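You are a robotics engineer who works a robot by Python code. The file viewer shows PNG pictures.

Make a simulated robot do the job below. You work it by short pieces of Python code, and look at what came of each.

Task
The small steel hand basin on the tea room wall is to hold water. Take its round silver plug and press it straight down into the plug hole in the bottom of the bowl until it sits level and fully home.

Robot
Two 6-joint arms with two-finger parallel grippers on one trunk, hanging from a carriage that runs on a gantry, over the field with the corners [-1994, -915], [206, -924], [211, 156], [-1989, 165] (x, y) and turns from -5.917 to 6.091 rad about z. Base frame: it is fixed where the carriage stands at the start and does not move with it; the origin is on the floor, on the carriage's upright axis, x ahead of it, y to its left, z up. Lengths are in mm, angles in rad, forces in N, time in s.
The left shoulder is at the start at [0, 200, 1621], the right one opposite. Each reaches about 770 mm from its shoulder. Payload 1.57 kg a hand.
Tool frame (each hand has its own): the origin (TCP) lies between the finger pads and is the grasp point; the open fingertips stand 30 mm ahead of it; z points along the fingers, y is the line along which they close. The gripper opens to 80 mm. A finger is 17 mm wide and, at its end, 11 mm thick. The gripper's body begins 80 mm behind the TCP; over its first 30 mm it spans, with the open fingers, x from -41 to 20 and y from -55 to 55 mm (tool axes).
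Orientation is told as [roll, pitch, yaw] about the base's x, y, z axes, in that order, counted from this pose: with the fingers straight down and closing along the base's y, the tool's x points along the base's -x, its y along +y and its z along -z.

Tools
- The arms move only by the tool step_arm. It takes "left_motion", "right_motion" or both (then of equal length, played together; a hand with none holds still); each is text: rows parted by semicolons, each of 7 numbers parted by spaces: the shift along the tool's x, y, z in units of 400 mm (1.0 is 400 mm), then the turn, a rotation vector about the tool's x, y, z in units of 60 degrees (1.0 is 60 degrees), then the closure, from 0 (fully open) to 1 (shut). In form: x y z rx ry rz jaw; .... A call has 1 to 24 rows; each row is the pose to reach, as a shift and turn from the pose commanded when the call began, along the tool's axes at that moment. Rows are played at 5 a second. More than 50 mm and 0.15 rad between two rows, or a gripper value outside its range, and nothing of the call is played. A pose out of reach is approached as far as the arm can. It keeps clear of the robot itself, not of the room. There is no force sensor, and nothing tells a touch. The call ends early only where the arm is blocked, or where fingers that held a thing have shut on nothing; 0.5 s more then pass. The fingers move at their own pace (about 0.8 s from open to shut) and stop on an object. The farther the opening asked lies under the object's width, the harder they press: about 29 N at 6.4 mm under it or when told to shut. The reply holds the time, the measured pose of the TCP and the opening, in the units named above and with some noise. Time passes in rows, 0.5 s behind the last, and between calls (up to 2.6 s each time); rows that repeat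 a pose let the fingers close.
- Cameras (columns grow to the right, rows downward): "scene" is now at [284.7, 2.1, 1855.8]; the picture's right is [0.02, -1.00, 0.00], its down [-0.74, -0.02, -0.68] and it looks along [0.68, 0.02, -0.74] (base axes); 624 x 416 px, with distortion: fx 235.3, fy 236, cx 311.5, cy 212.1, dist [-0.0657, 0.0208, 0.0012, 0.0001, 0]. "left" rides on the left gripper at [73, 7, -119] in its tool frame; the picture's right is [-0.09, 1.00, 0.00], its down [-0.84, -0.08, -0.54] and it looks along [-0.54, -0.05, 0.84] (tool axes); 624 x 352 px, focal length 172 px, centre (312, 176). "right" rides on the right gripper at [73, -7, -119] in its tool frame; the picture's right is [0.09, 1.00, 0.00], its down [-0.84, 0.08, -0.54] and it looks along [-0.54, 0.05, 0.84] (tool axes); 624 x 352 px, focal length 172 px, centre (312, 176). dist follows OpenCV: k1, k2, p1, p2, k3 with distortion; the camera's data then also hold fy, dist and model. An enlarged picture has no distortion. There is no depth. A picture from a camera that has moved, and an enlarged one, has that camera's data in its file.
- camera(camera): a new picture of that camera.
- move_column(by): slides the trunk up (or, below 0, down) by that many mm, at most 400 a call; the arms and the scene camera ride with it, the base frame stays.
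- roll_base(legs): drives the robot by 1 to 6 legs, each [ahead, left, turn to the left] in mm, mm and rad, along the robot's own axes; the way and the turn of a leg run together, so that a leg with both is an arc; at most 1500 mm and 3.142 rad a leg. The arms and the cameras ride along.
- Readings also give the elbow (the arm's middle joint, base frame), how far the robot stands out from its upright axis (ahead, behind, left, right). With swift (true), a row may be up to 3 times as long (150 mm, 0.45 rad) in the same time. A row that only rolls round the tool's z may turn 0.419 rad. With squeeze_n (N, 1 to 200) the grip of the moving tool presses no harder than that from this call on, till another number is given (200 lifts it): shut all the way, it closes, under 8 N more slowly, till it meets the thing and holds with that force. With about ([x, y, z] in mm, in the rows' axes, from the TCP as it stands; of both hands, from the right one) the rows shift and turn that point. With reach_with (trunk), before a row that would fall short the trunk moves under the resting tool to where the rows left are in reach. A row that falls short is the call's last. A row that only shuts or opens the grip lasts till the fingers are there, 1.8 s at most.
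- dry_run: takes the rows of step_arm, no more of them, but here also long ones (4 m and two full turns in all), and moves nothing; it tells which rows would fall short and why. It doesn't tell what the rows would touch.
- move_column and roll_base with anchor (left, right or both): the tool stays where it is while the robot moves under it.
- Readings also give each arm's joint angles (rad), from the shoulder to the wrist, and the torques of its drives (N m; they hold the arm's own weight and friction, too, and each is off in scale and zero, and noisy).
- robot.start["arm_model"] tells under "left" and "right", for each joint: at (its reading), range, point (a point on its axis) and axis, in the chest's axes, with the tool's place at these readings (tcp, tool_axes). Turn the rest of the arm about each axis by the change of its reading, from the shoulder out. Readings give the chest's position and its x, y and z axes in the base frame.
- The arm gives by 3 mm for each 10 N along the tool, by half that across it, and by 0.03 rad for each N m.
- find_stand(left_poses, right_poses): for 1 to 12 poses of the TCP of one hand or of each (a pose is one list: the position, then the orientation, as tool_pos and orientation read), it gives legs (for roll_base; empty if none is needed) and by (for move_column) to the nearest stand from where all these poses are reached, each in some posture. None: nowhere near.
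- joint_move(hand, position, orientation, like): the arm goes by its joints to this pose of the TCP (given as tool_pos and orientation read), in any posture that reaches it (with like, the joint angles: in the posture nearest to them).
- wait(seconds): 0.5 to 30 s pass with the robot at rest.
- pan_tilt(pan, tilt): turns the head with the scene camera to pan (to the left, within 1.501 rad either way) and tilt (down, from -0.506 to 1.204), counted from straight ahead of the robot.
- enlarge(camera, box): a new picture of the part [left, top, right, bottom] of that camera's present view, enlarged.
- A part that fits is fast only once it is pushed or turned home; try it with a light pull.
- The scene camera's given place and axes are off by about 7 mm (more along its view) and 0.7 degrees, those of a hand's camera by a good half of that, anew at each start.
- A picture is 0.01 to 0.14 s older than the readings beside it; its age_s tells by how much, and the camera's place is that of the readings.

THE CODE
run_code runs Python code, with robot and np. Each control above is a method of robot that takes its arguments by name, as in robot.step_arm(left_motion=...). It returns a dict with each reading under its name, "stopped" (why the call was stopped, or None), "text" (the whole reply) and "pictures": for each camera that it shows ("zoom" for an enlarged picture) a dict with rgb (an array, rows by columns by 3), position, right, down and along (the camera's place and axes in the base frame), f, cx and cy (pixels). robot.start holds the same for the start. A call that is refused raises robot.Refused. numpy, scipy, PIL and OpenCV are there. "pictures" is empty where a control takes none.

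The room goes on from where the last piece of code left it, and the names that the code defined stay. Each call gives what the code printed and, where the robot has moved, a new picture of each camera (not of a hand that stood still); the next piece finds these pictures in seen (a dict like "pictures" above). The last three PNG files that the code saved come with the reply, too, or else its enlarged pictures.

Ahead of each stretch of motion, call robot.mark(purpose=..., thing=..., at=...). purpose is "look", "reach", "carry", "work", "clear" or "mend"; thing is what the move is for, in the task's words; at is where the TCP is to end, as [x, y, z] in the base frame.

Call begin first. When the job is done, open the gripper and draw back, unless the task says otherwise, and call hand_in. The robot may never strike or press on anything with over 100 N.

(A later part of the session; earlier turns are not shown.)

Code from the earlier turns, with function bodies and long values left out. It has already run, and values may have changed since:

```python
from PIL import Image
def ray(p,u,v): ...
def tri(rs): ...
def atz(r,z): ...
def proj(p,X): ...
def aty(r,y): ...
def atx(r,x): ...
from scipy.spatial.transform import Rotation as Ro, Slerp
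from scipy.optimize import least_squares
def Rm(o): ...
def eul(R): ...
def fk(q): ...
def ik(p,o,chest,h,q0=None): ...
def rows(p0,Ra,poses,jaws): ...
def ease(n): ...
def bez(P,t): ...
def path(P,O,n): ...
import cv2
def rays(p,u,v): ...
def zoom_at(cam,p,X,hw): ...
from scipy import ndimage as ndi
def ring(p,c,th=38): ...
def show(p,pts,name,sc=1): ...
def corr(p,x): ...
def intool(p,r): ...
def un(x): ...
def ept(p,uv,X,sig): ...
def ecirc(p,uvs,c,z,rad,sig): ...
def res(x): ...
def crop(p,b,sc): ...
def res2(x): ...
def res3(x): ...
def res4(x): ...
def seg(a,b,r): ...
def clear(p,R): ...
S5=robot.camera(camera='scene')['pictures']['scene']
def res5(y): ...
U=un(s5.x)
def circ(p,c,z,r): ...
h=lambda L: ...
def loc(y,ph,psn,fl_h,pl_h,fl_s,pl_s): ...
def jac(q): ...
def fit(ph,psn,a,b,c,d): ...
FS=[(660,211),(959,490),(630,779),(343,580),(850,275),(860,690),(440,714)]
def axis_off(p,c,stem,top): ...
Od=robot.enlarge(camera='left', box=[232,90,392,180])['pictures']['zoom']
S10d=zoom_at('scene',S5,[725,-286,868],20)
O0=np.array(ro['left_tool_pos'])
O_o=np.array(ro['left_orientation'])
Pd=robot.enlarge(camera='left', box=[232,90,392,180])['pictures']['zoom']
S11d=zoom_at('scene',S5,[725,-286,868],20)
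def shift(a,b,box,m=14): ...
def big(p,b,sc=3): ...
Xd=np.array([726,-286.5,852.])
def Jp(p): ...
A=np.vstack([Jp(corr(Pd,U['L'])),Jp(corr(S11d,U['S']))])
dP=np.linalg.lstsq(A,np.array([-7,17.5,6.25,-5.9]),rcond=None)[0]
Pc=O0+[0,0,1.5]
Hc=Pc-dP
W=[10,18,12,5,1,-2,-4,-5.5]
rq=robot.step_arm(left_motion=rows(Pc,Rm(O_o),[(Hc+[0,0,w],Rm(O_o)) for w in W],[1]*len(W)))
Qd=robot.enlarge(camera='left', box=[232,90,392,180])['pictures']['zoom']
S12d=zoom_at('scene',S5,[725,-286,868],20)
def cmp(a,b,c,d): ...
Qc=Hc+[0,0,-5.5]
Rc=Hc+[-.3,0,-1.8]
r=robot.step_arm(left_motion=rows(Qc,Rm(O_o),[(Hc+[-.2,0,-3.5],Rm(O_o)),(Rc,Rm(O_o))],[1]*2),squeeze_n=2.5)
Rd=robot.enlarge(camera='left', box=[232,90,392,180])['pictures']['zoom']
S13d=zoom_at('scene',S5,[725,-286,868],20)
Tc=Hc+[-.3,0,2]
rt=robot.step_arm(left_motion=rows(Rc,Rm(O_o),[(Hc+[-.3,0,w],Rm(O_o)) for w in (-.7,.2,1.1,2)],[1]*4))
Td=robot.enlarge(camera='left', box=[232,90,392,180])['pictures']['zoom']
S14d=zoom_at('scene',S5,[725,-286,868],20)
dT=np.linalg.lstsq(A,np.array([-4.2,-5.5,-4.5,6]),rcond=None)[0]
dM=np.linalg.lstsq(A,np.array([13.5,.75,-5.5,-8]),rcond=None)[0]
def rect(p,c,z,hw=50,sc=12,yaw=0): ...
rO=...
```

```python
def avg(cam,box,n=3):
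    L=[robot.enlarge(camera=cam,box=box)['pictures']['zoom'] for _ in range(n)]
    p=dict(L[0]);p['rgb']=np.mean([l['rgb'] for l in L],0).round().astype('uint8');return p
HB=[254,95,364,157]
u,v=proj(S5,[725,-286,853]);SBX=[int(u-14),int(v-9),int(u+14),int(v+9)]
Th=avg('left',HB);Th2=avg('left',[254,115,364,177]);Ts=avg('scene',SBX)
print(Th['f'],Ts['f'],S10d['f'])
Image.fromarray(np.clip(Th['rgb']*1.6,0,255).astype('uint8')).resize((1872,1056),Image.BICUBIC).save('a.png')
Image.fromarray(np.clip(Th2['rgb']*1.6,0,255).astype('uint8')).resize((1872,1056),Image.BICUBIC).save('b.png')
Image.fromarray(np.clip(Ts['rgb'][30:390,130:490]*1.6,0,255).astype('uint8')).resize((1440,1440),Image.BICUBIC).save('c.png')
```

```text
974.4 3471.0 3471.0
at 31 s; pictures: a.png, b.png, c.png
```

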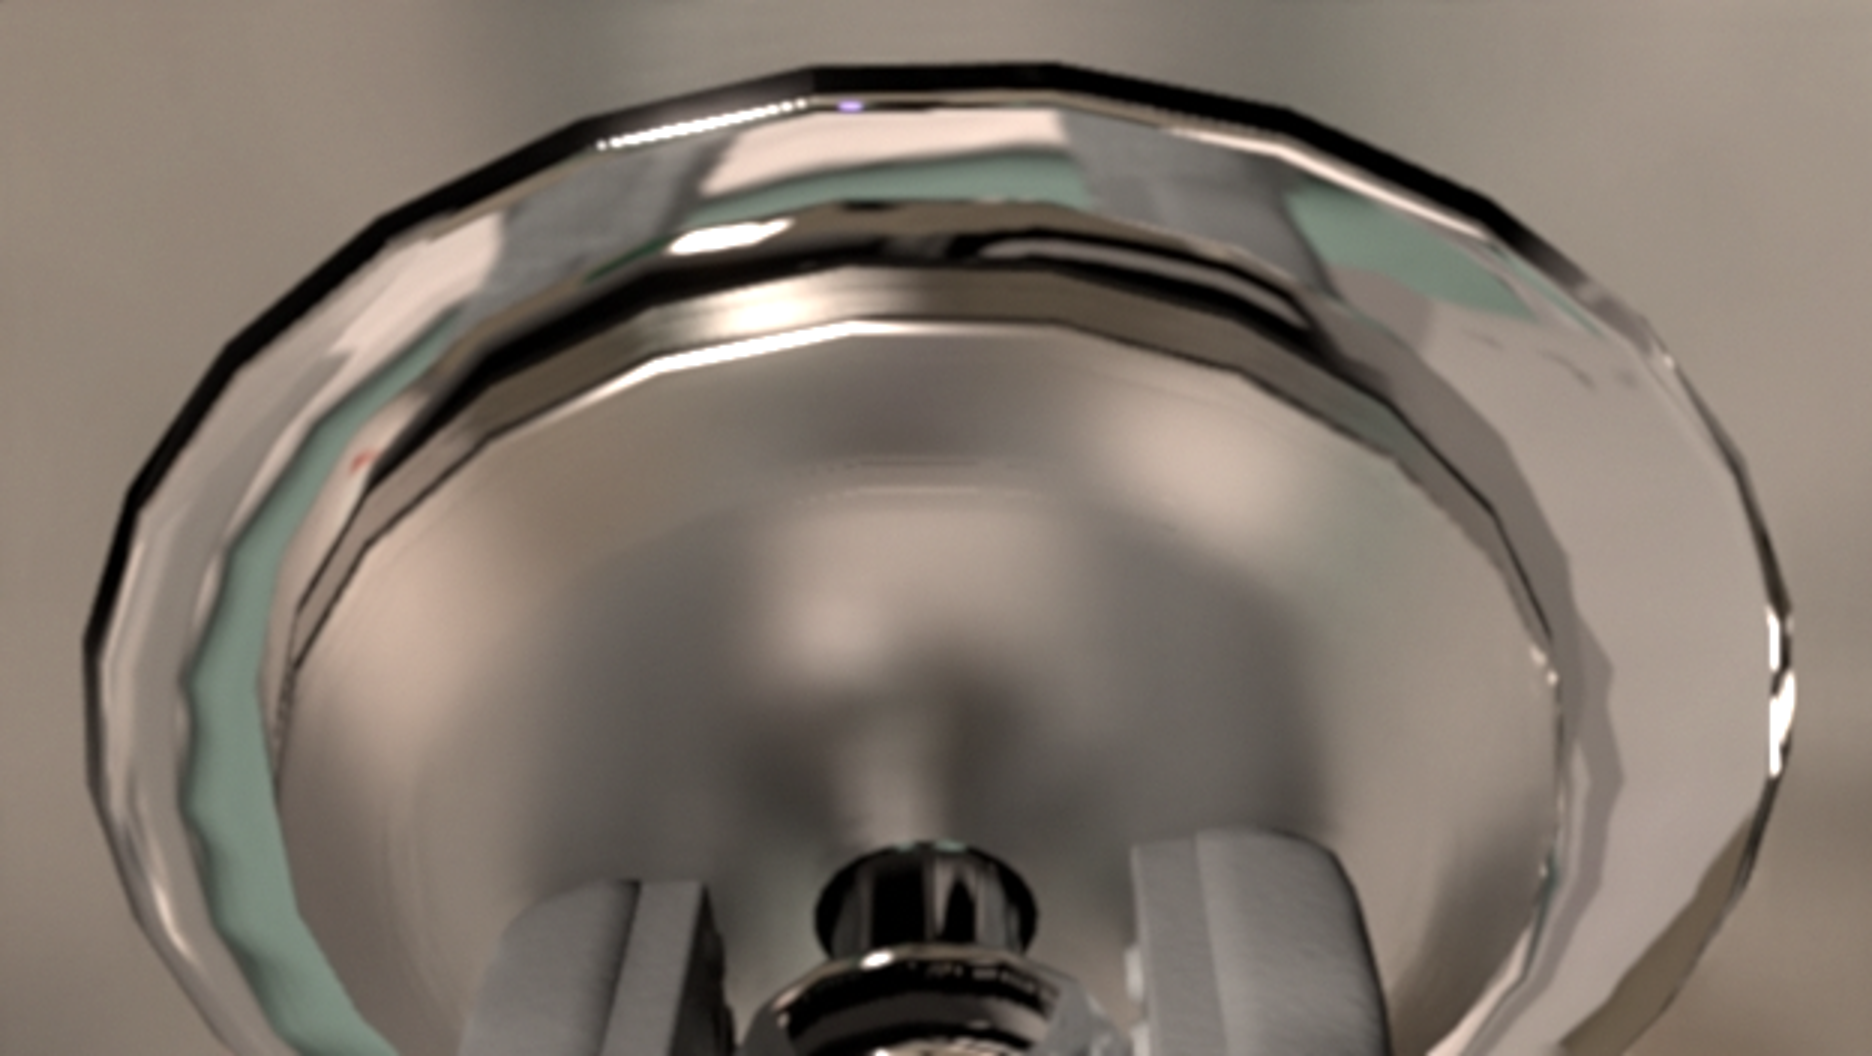

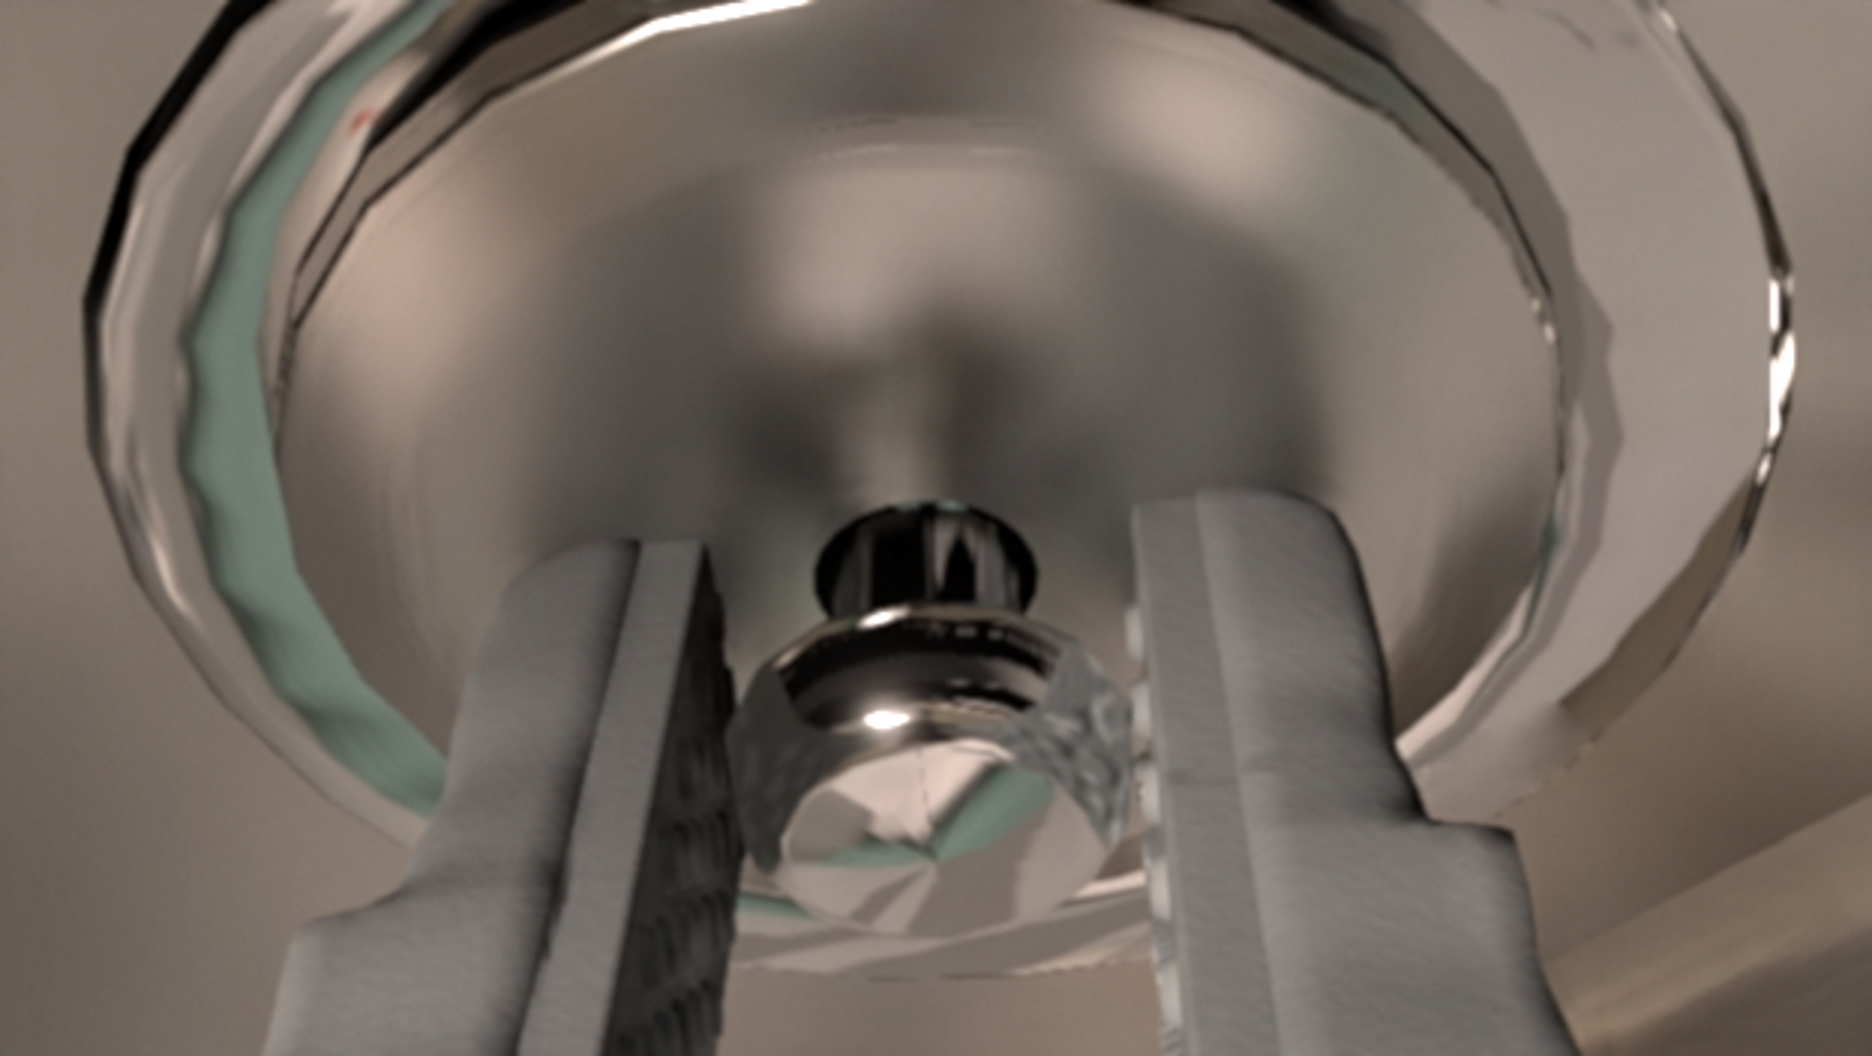

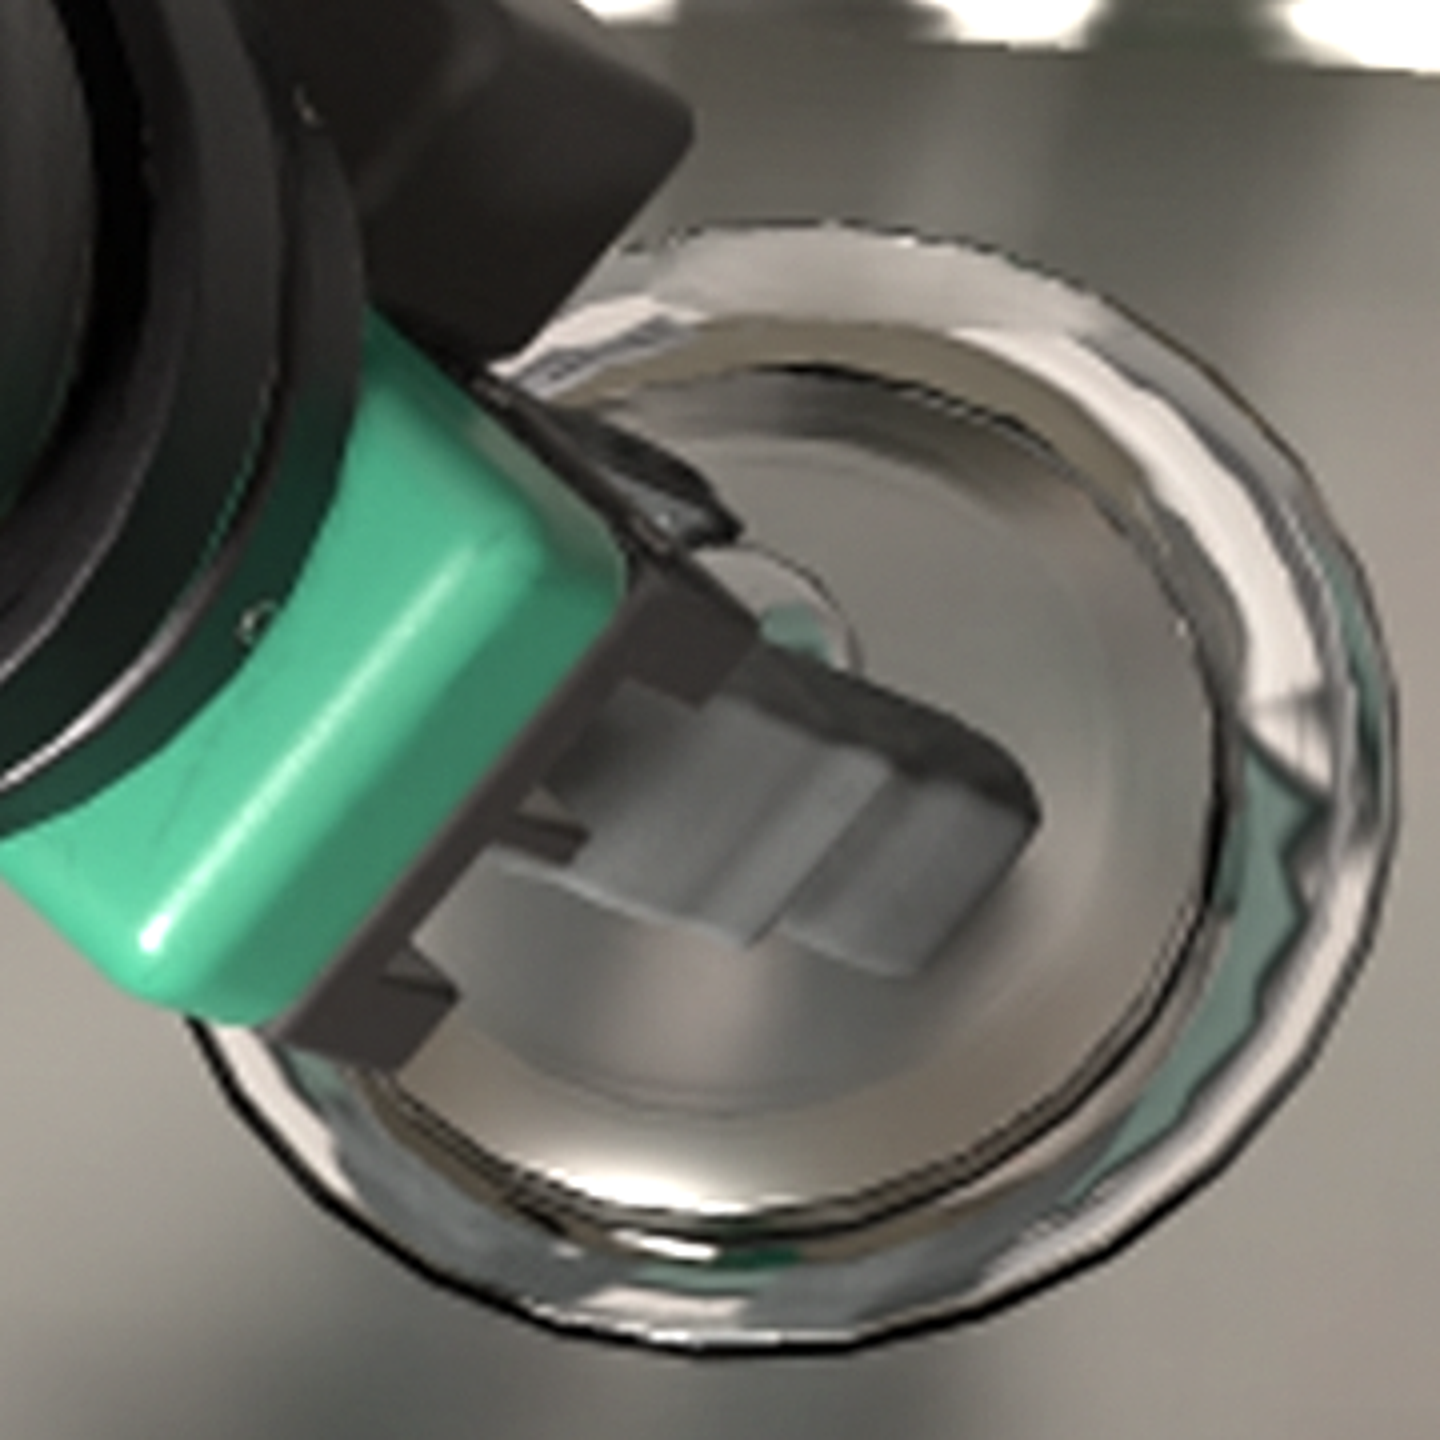

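```python
h3=lambda L:[((u+.5)/3-.5,(v+.5)/3-.5) for u,v in L]
h4=lambda L:[((u+.5)/4-.5+130,(v+.5)/4-.5+30) for u,v in L]
def poly(c,r,a0,tilt=(0,0),dz=0):
    a=a0+np.arange(24)*np.pi/12;X=np.c_[r*np.cos(a),r*np.sin(a),np.full(24,dz)]
    return Ro.from_rotvec([*tilt,0]).apply(X)+c
def pj(p,X):
    d=X-p['position'];w=d@p['along'];return np.c_[p['cx']+p['f']*(d@p['right'])/w,p['cy']+p['f']*(d@p['down'])/w]
def ev(p,X,uvs):
    q=pj(p,X);return np.concatenate([q[np.argmin(np.linalg.norm(q-uv,axis=1))]-uv for uv in np.array(uvs)])
def ee(p,X,uvs):
    q=pj(p,X);q2=np.roll(q,-1,0);c=q.mean(0);out=[]
    n=np.c_[(q2-q)[:,1],-(q2-q)[:,0]];n/=np.linalg.norm(n,axis=1)[:,None];n*=np.sign(((q-c)*n).sum(1))[:,None]
    return np.array([((uv-q)*n).sum(1).max() for uv in np.array(uvs)])
fb=h3([(810,65),(1060,61),(1290,107),(1490,197),(1645,320),(1740,465),(1790,615),(585,118),(380,215),(225,347),(125,495),(82,645),(87,790)])
ft=h3([(808,97),(1058,92),(1285,137),(1487,226),(590,150),(388,245),(235,373),(137,518),(95,668)])
ft2=h3([(935,980),(1590,745),(1672,662),(215,690),(325,795)])
pt=h3([(855,322),(1058,322),(1245,372),(1400,462),(660,358),(490,438),(368,547),(298,668),(278,795),(300,912)])
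pb=h3([(855,265),(1060,266),(1243,318),(1393,405),(1495,515),(1550,640),(660,300),(492,380),(368,492),(298,612)])
pt2=h3([(1560,450),(1535,580),(1470,680),(360,680),(420,735)])
sfb=h4([(700,1358),(845,1355),(985,1318),(1115,1252),(560,1335),(435,1285),(320,1203),(230,1100),(1228,1160),(1312,1052),(1372,930),(1400,800)])
sft=h4([(1355,555),(1285,440),(1195,345),(1075,278),(950,232),(820,220),(680,230)])
spt=h4([(780,368),(890,378),(985,412),(1075,462),(1145,535),(1197,630),(1218,720),(1215,830),(1190,930),(1135,1020),(1055,1100),(960,1163),(850,1205),(740,1218),(630,1208),(520,1172)])
a1,a2=corr(Th,U['L']),corr(Th2,U['L'])
def pf(y,lev=1e9):
    d=y[:3];p=d+y[3:6];rf,hf,af,rp,hp,ap=y[6:12];b=corr(Ts,U['S']+np.r_[y[12:14],0,0,0,0]);t=y[14:16];tf=y[18:20]
    FB,FT=poly(d,rf,af,tf),poly(d,rf+y[16],af,tf,dz=hf);PT,PB=poly(p,rp,ap,t+tf),poly(p,rp+y[17],ap,t+tf,-hp)
    return np.r_[.5*ev(a1,FB,fb),ee(a1,FB,fb),.4*ev(a1,FT,ft),ee(a2,FT,ft2),.5*ev(a1,PT,pt),ee(a1,PT,pt),.5*ev(a1,PB,pb),ee(a2,PT,pt2),ee(b,FB,sfb),ee(b,FT,sft),ee(b,PT,spt),t/lev,tf/.005]
def ang(uv,c):q=atz(ray(a1,*uv),c[2])-c;return np.arctan2(q[1],q[0])
y0=np.r_[726,-286,850,-2.3,.7,3.3,45.9,1.7,ang(fb[0],np.array([726,-286,850])),34,4,ang(pt[0],np.array([723.7,-285.3,853.3])),0,0,0,0,0,0,0,0]
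for lev in (1,.0005):
    r=least_squares(pf,y0,args=(lev,),loss='soft_l1',x_scale='jac');print(r.x,'\n',np.sqrt(np.diag(np.linalg.inv(r.jac.T@r.jac)))*r.fun.std(),r.cost,r.fun.std())
    if lev==1: PF=r
```

```text
[ 727.17  -287.491  848.494   -2.285    0.824    4.948   46.38     2.029
    2.578   34.474    3.662    2.427    1.552    0.01    -0.007   -0.008
   -0.574    0.283    0.001    0.011] 
 [0.92  0.9   1.541 0.608 0.546 1.255 0.534 1.219 0.018 0.422 0.782 0.011
 1.306 0.382 0.022 0.028 0.669 0.533 0.012 0.017] 203.2947185887498 3.7034218535338557
[ 727.236 -287.565  848.53    -2.321    0.89     4.794   46.417    1.892
    2.577   34.539    3.7      2.428    1.634    0.035   -0.      -0.
   -0.657    0.234   -0.002    0.008] 
 [0.898 0.878 1.533 0.605 0.518 1.157 0.523 1.142 0.019 0.391 0.762 0.011
 1.299 0.373 0.002 0.002 0.606 0.523 0.011 0.013] 204.1852782963225 3.7165133077677504
at 31 s; pictures: none, as the robot has not moved
```

```python
print(np.diff(np.sort(np.mod([ang(u,np.array([726,-286,850])) for u in fb],2*np.pi)))*180/np.pi)
print(np.diff(np.sort(np.mod([ang(u,np.array([723.7,-285.3,853.3])) for u in pt],2*np.pi)))*180/np.pi)
def mk(NF,NP):
    def poly(c,r,a0,tilt=(0,0),dz=0):
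        n=NF if r>40 else NP
        a=a0+np.arange(n)*2*np.pi/n;X=np.c_[r*np.cos(a),r*np.sin(a),np.full(n,dz)]
        return Ro.from_rotvec([*tilt,0]).apply(X)+c
    return poly
best=None
for NF,NP in ((26,26),(28,28),(28,26),(26,24),(28,24)):
    poly=mk(NF,NP)
    r=least_squares(pf,y0,args=(1,),loss='soft_l1',x_scale='jac');print(NF,NP,r.cost,r.fun.std())
    if best is None or r.cost<best[0].cost: best=(r,NF,NP)
r,NF,NP=best;poly=mk(NF,NP);PF=r
print(r.x,'\n',np.sqrt(np.diag(np.linalg.inv(r.jac.T@r.jac)))*r.fun.std())
```

```text
[13.44  13.215 13.229 13.117 12.995 13.46  12.742 13.395 13.44  13.325
 12.967 12.912]
[16.117 15.77  15.924 15.84  16.114 15.784 15.262 15.418 14.758]
26 26 194.57338789440547 2.566585784088443
28 28 148.0102674367485 2.524468903602222
28 26 91.57388331686565 1.6875857882224738
26 24 128.15783865254173 2.0094404442397433
28 24 25.653093646084496 0.633218917991347
[ 727.127 -287.367  849.559   -2.369    0.837    4.089   46.303    0.995
    2.463   34.413    3.658    2.427    1.318   -0.021   -0.       0.002
   -0.764    0.287   -0.007    0.001] 
 [0.153 0.153 0.228 0.1   0.096 0.174 0.084 0.128 0.001 0.075 0.133 0.002
 0.241 0.062 0.004 0.004 0.075 0.091 0.002 0.002]
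at 31 s; pictures: none, as the robot has not moved
```

```python
Cc=Tc+[2.37,-.84,0]
Vc=Cc+[0,0,.5]
robot.mark(purpose='mend',thing='round silver plug into the plug hole',at=Vc.tolist())
ps=[(Tc+[0,0,2],Rm(O_o)),(Tc+[1.2,-.4,10],Rm(O_o))]+[(Cc+[0,0,w],Rm(O_o)) for w in (20,12,4,.5)]
rv=robot.step_arm(left_motion=rows(Tc,Rm(O_o),ps,[1]*len(ps)),squeeze_n=200)
print(rv['stopped'],rv['left_tool_pos'],rv['left_opening'],rv['left_joint torques'])
def state():
    a=robot.enlarge(camera='left', box=[232,90,392,180])['pictures']['zoom'];b=zoom_at('scene',S5,[725,-286,868],20)
    S=lambda *k:np.array(shift(*k,m=20))
    hf=(S(Td,a,(190,200,270,480))+S(Td,a,(940,200,1000,480)))/2;hp=S(Td,a,(430,185,760,280))
    sf=(S(S14d,b,(915,330,980,640))+S(S14d,b,(480,750,800,786)))/2;sp=(S(S14d,b,(500,640,740,705))+S(S14d,b,(655,370,700,410)))/2
    y=np.r_[(hp-hf)[:2],(sp-sf)[:2]];d=np.linalg.lstsq(A,y,rcond=None)[0]
    print(hf,hp,sf,sp,'resid',A@d-y);d=d+[-2.37,.84,.28];print('offset from centre / height over earlier stop',d)
    show(a,[],'a.png',2);show(b,[],'b.png',2)
    return d,a,b
dV,Vd,Vs=state()
```

```text
rows 6 max step [10.078  0.   ]
None [721.2, -280.8, 889.7] 19.6 [-0.68, 4.01, 0.34, 2.53, 0.11, 0.39, 0.04]
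[-13.    -20.75    0.845] [0. 0. 1.] [ 0.25 -0.25  0.99] [  7.    -19.25    0.965] resid [-0.424 -0.304 -0.13  -0.632]
offset from centre / height over earlier stop [0.412 0.104 1.207]
at 33 s; pictures: scene, left, a.png, b.png
```

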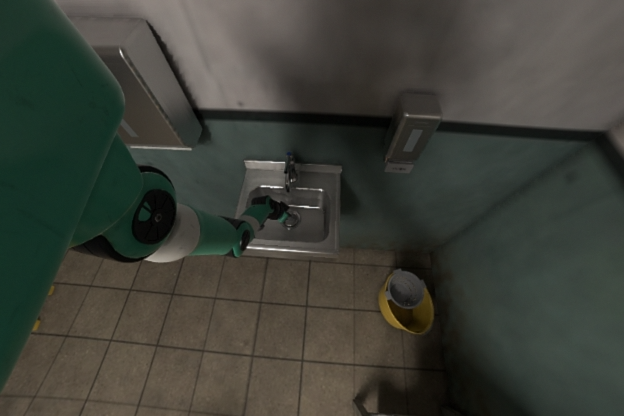

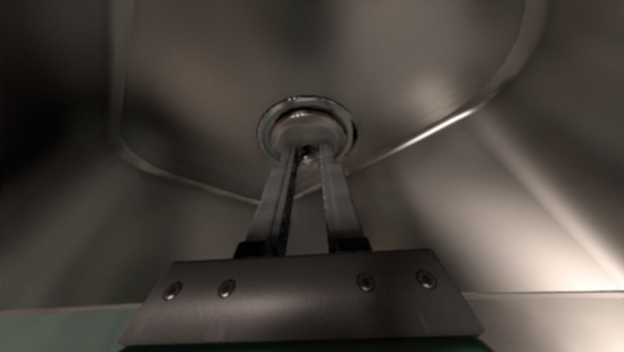

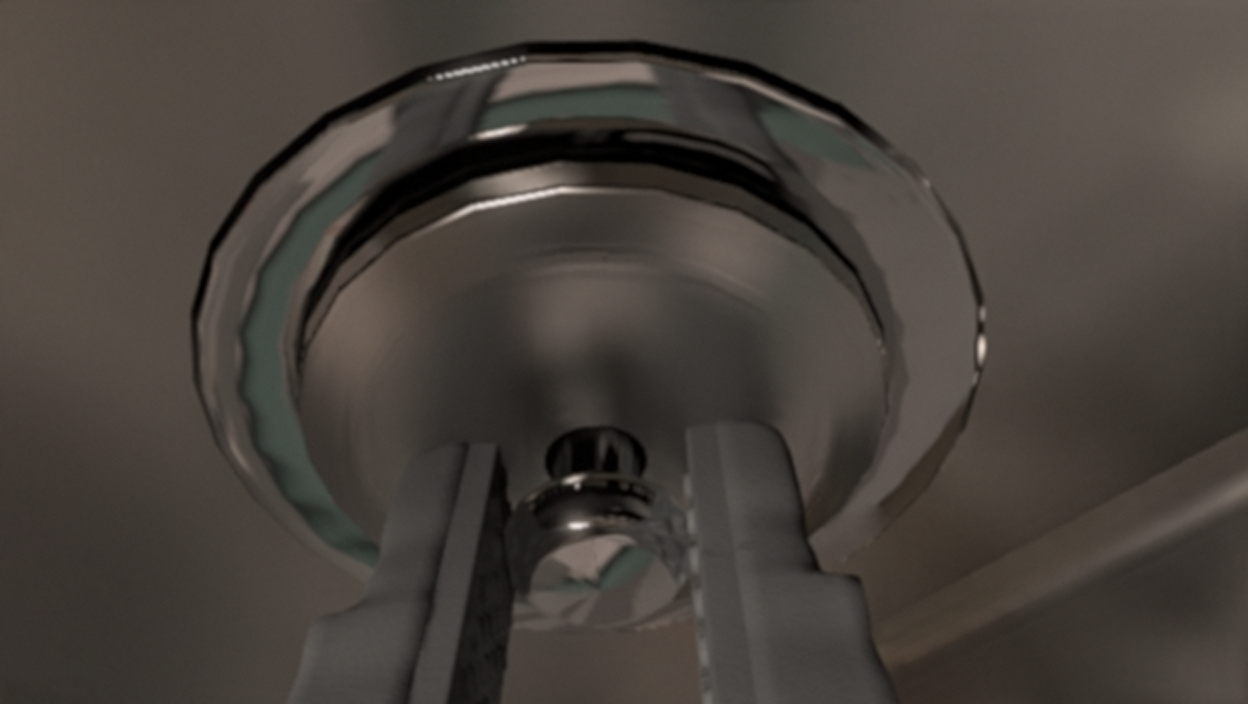

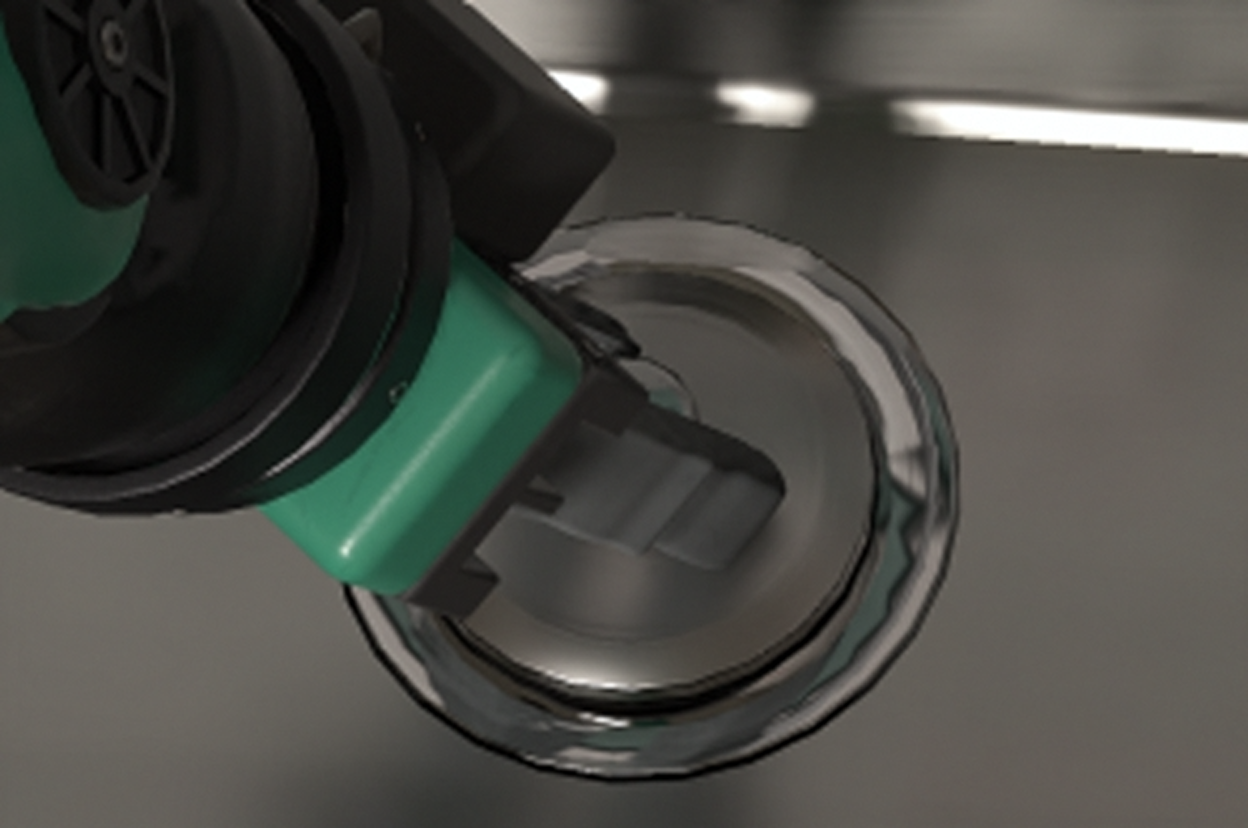

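```python
Wc=Vc+[-1.2,-.35,-8.5]
robot.mark(purpose='work',thing='round silver plug into the plug hole',at=[721,-281,887])
ps=[(Vc+w,Rm(O_o)) for w in ([-.35,-.1,-1.2],[-.5,-.15,-3.5],[-.85,-.25,-6],[-1.2,-.35,-8.5])]
rw=robot.step_arm(left_motion=rows(Vc,Rm(O_o),ps,[1]*len(ps)))
print(rw['stopped'],rw['left_tool_pos'],rw['left_opening'],rw['left_joint torques'])
dW,Wd,Ws=state()
```

```text
rows 4 max step [2.526 0.   ]
None [721.8, -281.1, 886.1] 19.7 [0.77, 0.59, 0.32, -0.53, -0.67, 0.27, -0.05]
[-14.5  -18.5    0.83] [-1.5   1.5   0.99] [-3.    5.5   0.96] [  8.75 -12.75   0.98] resid [-0.976 -0.7   -0.299 -1.454]
offset from centre / height over earlier stop [ 0.918 -0.468  0.255]
at 34 s; pictures: scene, a.png, b.png
```

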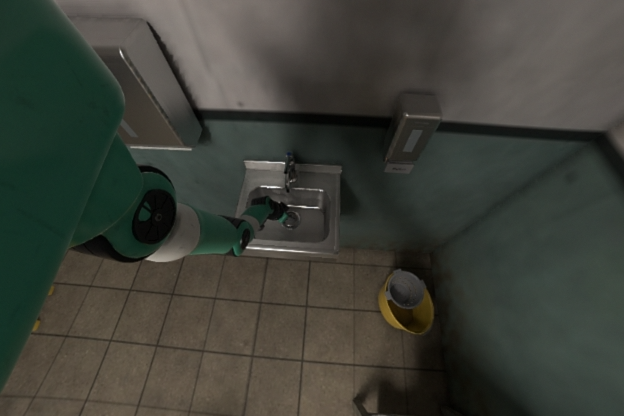

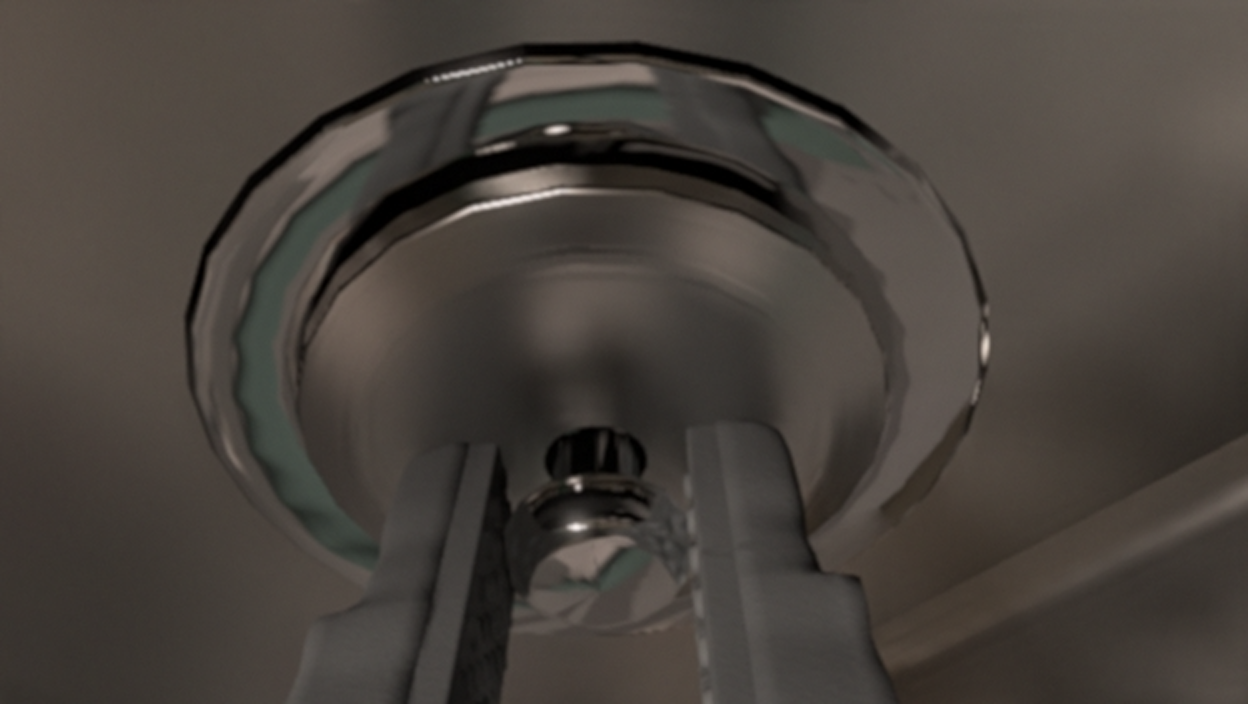

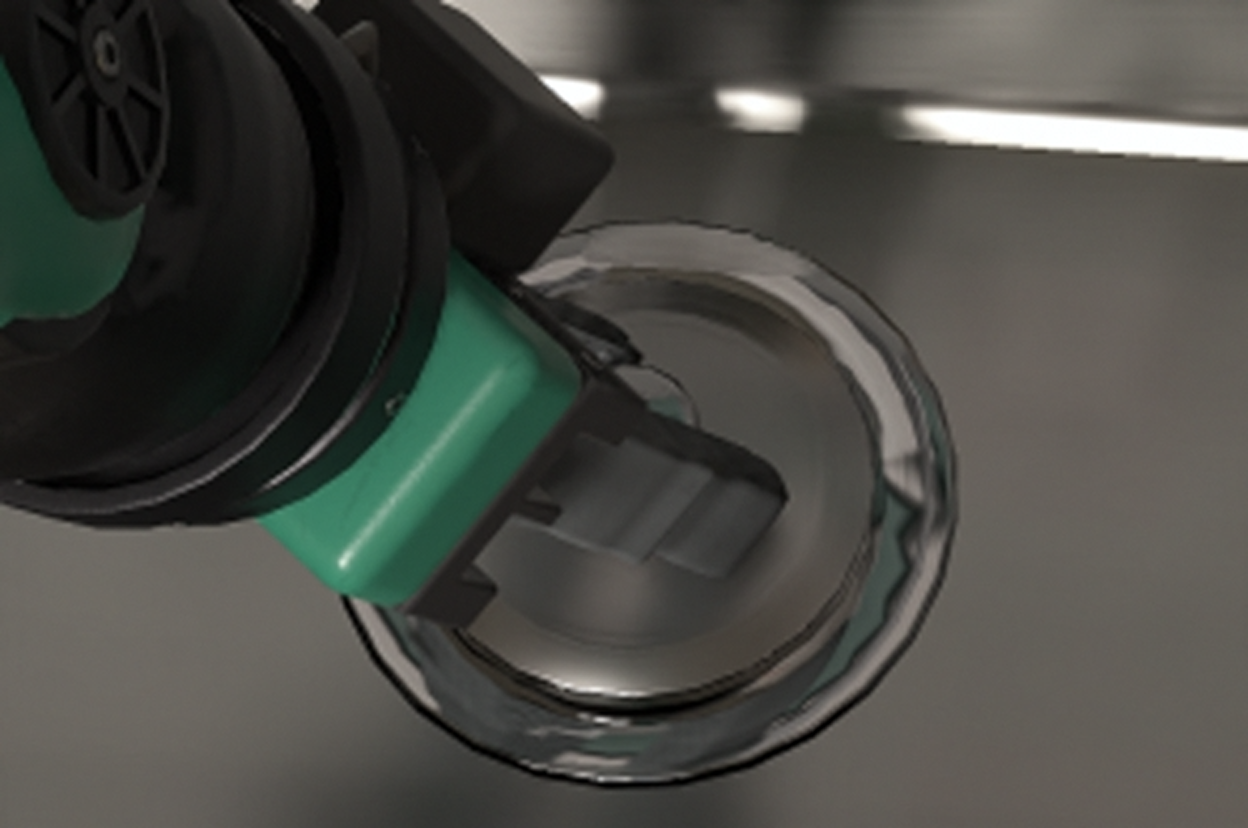

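```python
Xc=Cc+[-.2,0,-.6]
robot.mark(purpose='work',thing='round silver plug into the plug hole',at=[720.5,-281,888])
ps=[(Xc+[-.4,-.1,-3],Rm(O_o)),(Xc,Rm(O_o))]
rx=robot.step_arm(left_motion=rows(Wc,Rm(O_o),ps,[1]*len(ps)))
print(rx['stopped'],rx['left_tool_pos'],rx['left_opening'],rx['left_joint torques'])
dX,Xd_,Xs=state()
```

```text
rows 2 max step [4.448 0.   ]
None [720.6, -282.1, 887.3] 19.6 [-0.51, 3.59, 0.31, 2.18, 0.03, 0.03, 0.05]
[-11.75   -9.75    0.905] [0.   1.   0.99] [-0.75   1.5    0.975] [  4.25  -10.25    0.965] resid [-0.907 -0.651 -0.278 -1.352]
offset from centre / height over earlier stop [-0.139  0.412  0.105]
at 35 s; pictures: scene, a.png, b.png
```

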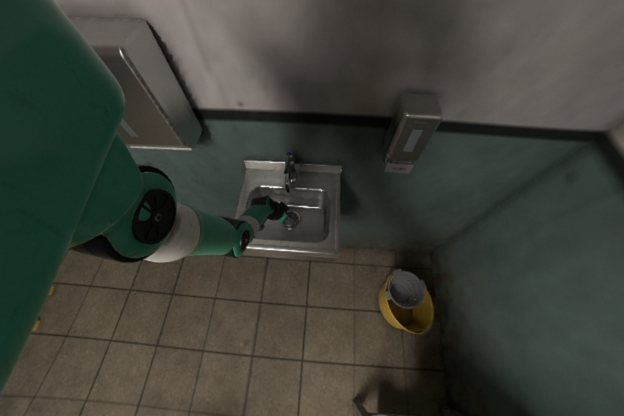

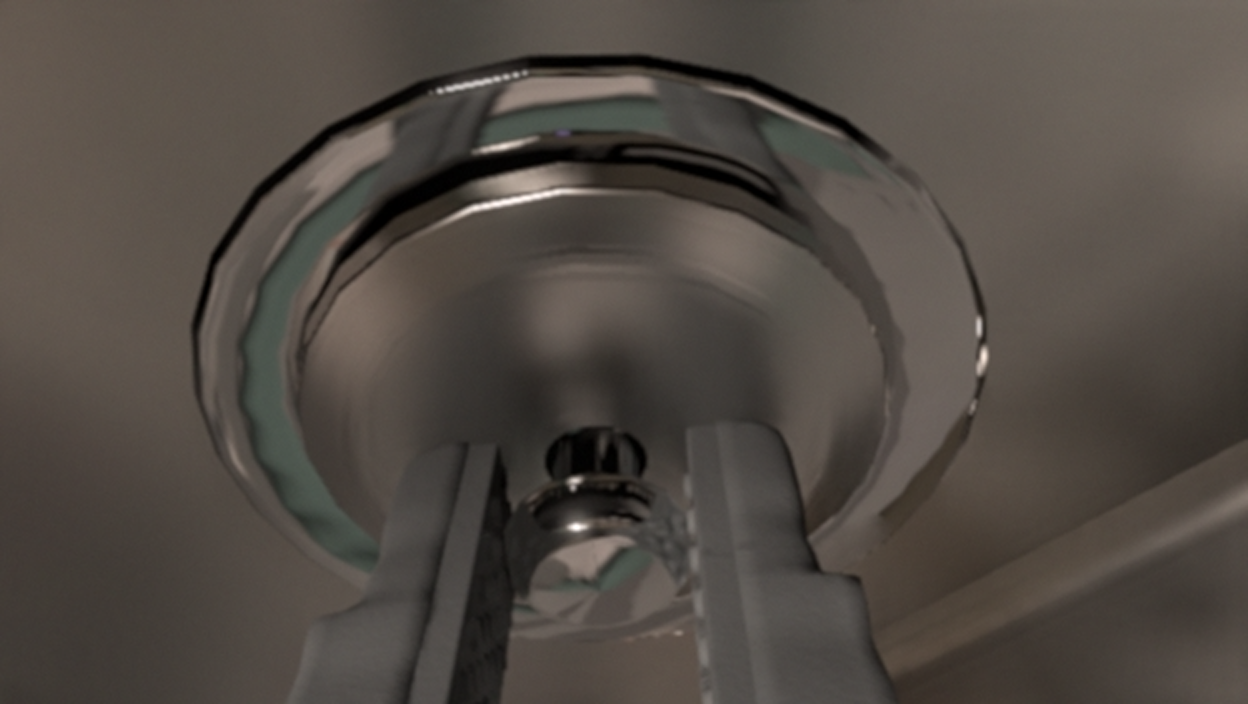

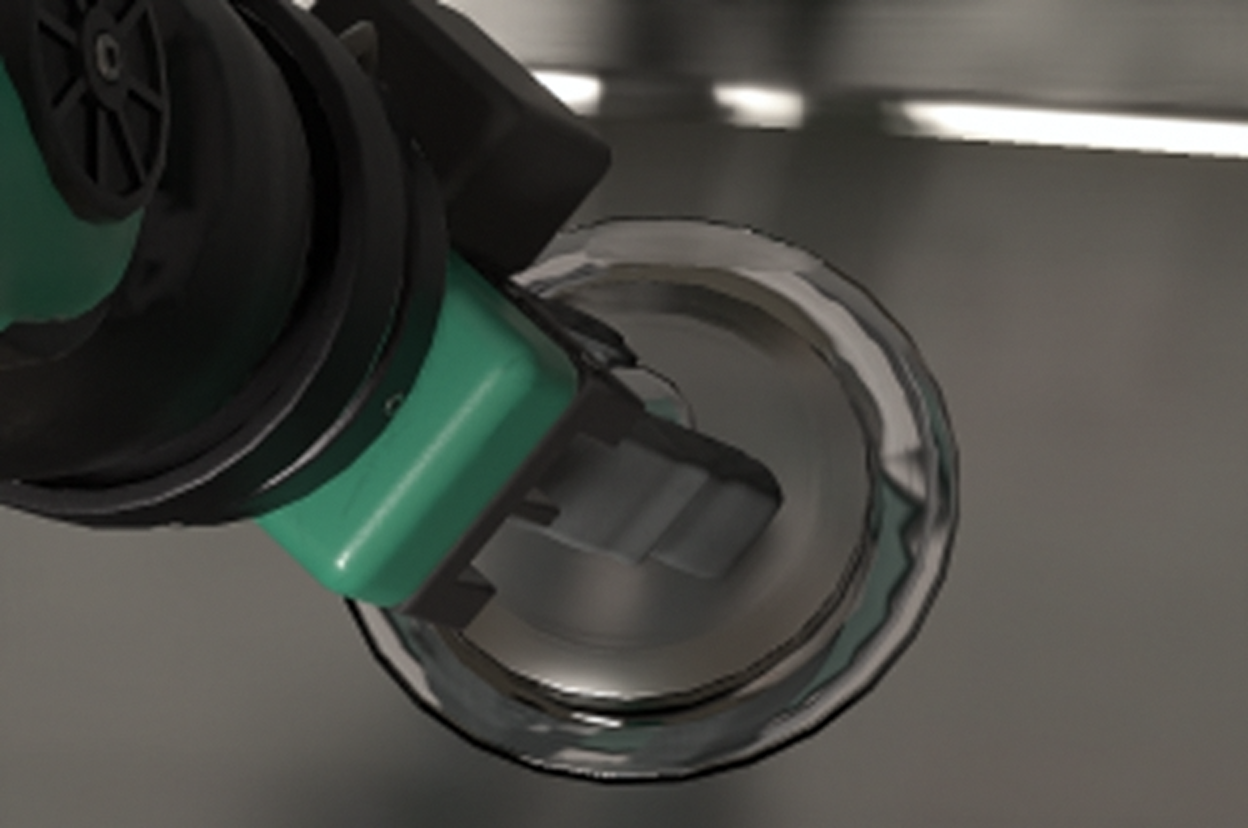

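```python
yT=PF.x.copy()
def edges(p,X,sel,w=6,mode='out'):
    g=ndi.gaussian_filter(p['rgb'].astype(float).mean(2),.6);q=pj(p,X);q2=np.roll(q,-1,0);c=q.mean(0);out=[]
    for i in range(len(q)):
        m=(q[i]+q2[i])/2
        if not sel(m,c): continue
        n=np.array([(q2-q)[i,1],-(q2-q)[i,0]]);n/=np.linalg.norm(n);n*=np.sign((m-c)@n)
        t=np.arange(-w,w,.1);pr=np.mean([ndi.map_coordinates(g,(q[i]+(q2[i]-q[i])*s+t[:,None]*n).T[::-1],order=3) for s in np.linspace(.25,.75,7)],0)
        k=np.argmax(np.gradient(pr)) if mode=='out' else np.argmin(pr-ndi.gaussian_filter1d(pr,20,mode='nearest'))
        out.append(m+t[k]*n)
    return out
def fine(ph,ps,guess):
    y=yT;rf,hf,af,rp,hp,ap=y[6:12];tf=y[18:20]
    ph=dict(Th,rgb=ph['rgb']);ps=dict(Ts,rgb=ps['rgb']);a=corr(ph,U['L']);pT=y[:3]+y[3:6]
    sf=(np.array(shift(Ts,ps,(915,330,980,640),m=20))+np.array(shift(Ts,ps,(480,710,800,750),m=20)))[:2]/4
    sp=(np.array(shift(Ts,ps,(520,600,720,660),m=20))+np.array(shift(Ts,ps,(655,340,695,385),m=20)))[:2]/4
    hp_=np.array(shift(Th,ph,(430,205,830,340),m=10))[:2]/2
    dp=np.linalg.lstsq(Jp(a)/2,hp_,rcond=None)[0]
    d=np.array(guess,float)
    for it in range(2):
        E=edges(a,poly(pT+dp-y[3:6]-d,rf,af,tf),lambda m,c:m[1]<250 and m[0]<520,w=6 if it==0 else 3)
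        f=lambda d:np.r_[ee(a,poly(pT+dp-y[3:6]-d,rf,af,tf),E),3*(Jp(corr(ps,U['S']))/2@d-(sp-sf))]
        r=least_squares(f,d,loss='soft_l1');d=r.x
    return d,r.fun.round(1)
d0,e=fine(Th,Ts,[0,0,0]);print(d0,e)
def state2(g):
    ph=avg('left',HB,2);ps=avg('scene',SBX,2);d,e=fine(ph,ps,np.array(g)-[-2.37,.84,.28]);d=d-d0+[-2.37,.84,.28];print('fine offset',d,e)
    Image.fromarray(np.clip(ph['rgb']*1.6,0,255).astype('uint8')).resize((1248,704),Image.BICUBIC).save('c.png')
    return d,ph,ps
fX=state2(dX)
```

```text
[ 0.056  0.01  -0.041] [ 0.5  0.1  0.2  0.2 -0.2 -0.1 -0.2 -0.1 -0.1  0.  -0.3]
fine offset [-0.041  0.541 -0.163] [ 0.3 -0.   0.2  0.3  0.2  0.3  0.8  0.2 -0.  -0.2  0.5 -1.4]
at 35 s; pictures: c.png
```

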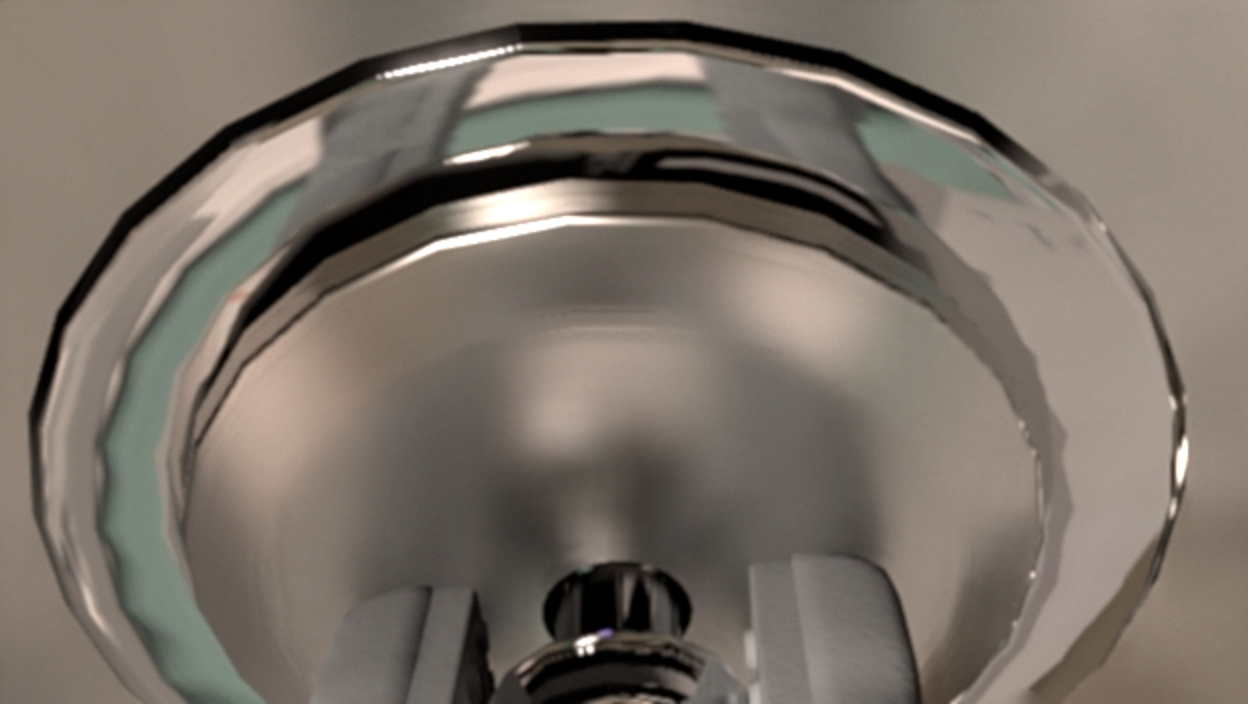

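```python
Yc=Xc+[-1.5,-.7,-8]
robot.mark(purpose='work',thing='round silver plug into the plug hole',at=[720.5,-282,886])
ps=[(Xc+w,Rm(O_o)) for w in ([-.1,-.5,-.8],[-.5,-.55,-3],[-1,-.6,-5.5],[-1.5,-.7,-8])]
ry=robot.step_arm(left_motion=rows(Xc,Rm(O_o),ps,[1]*len(ps)))
print(ry['stopped'],ry['left_tool_pos'],ry['left_orientation'],ry['left_opening'],ry['left_joint torques'])
dY,Yd,Ys=state();fY=state2(dY)
```

```text
rows 4 max step [2.551 0.   ]
stopped in row 4 (left hand): the arm was blocked; the commanded pose is now the measured one [721.0, -281.6, 887.0] [-0.003, -0.413, -0.708] 19.7 [0.59, 3.74, 0.35, 2.22, 0.0, 0.43, -0.03]
[-14.     -9.      0.955] [-1.    1.5   0.99] [-4.75 -1.75  0.97] [ -1.25 -14.5    0.97] resid [-0.678 -0.486 -0.208 -1.01 ]
offset from centre / height over earlier stop [-0.098  0.617  0.212]
fine offset [ 0.164  0.718 -0.323] [ 0.2 -0.1  0.2  0.3  0.2  0.4  1.1  0.3 -0.1 -0.3  0.5 -1.2]
at 37 s; pictures: scene, a.png, b.png, c.png
```

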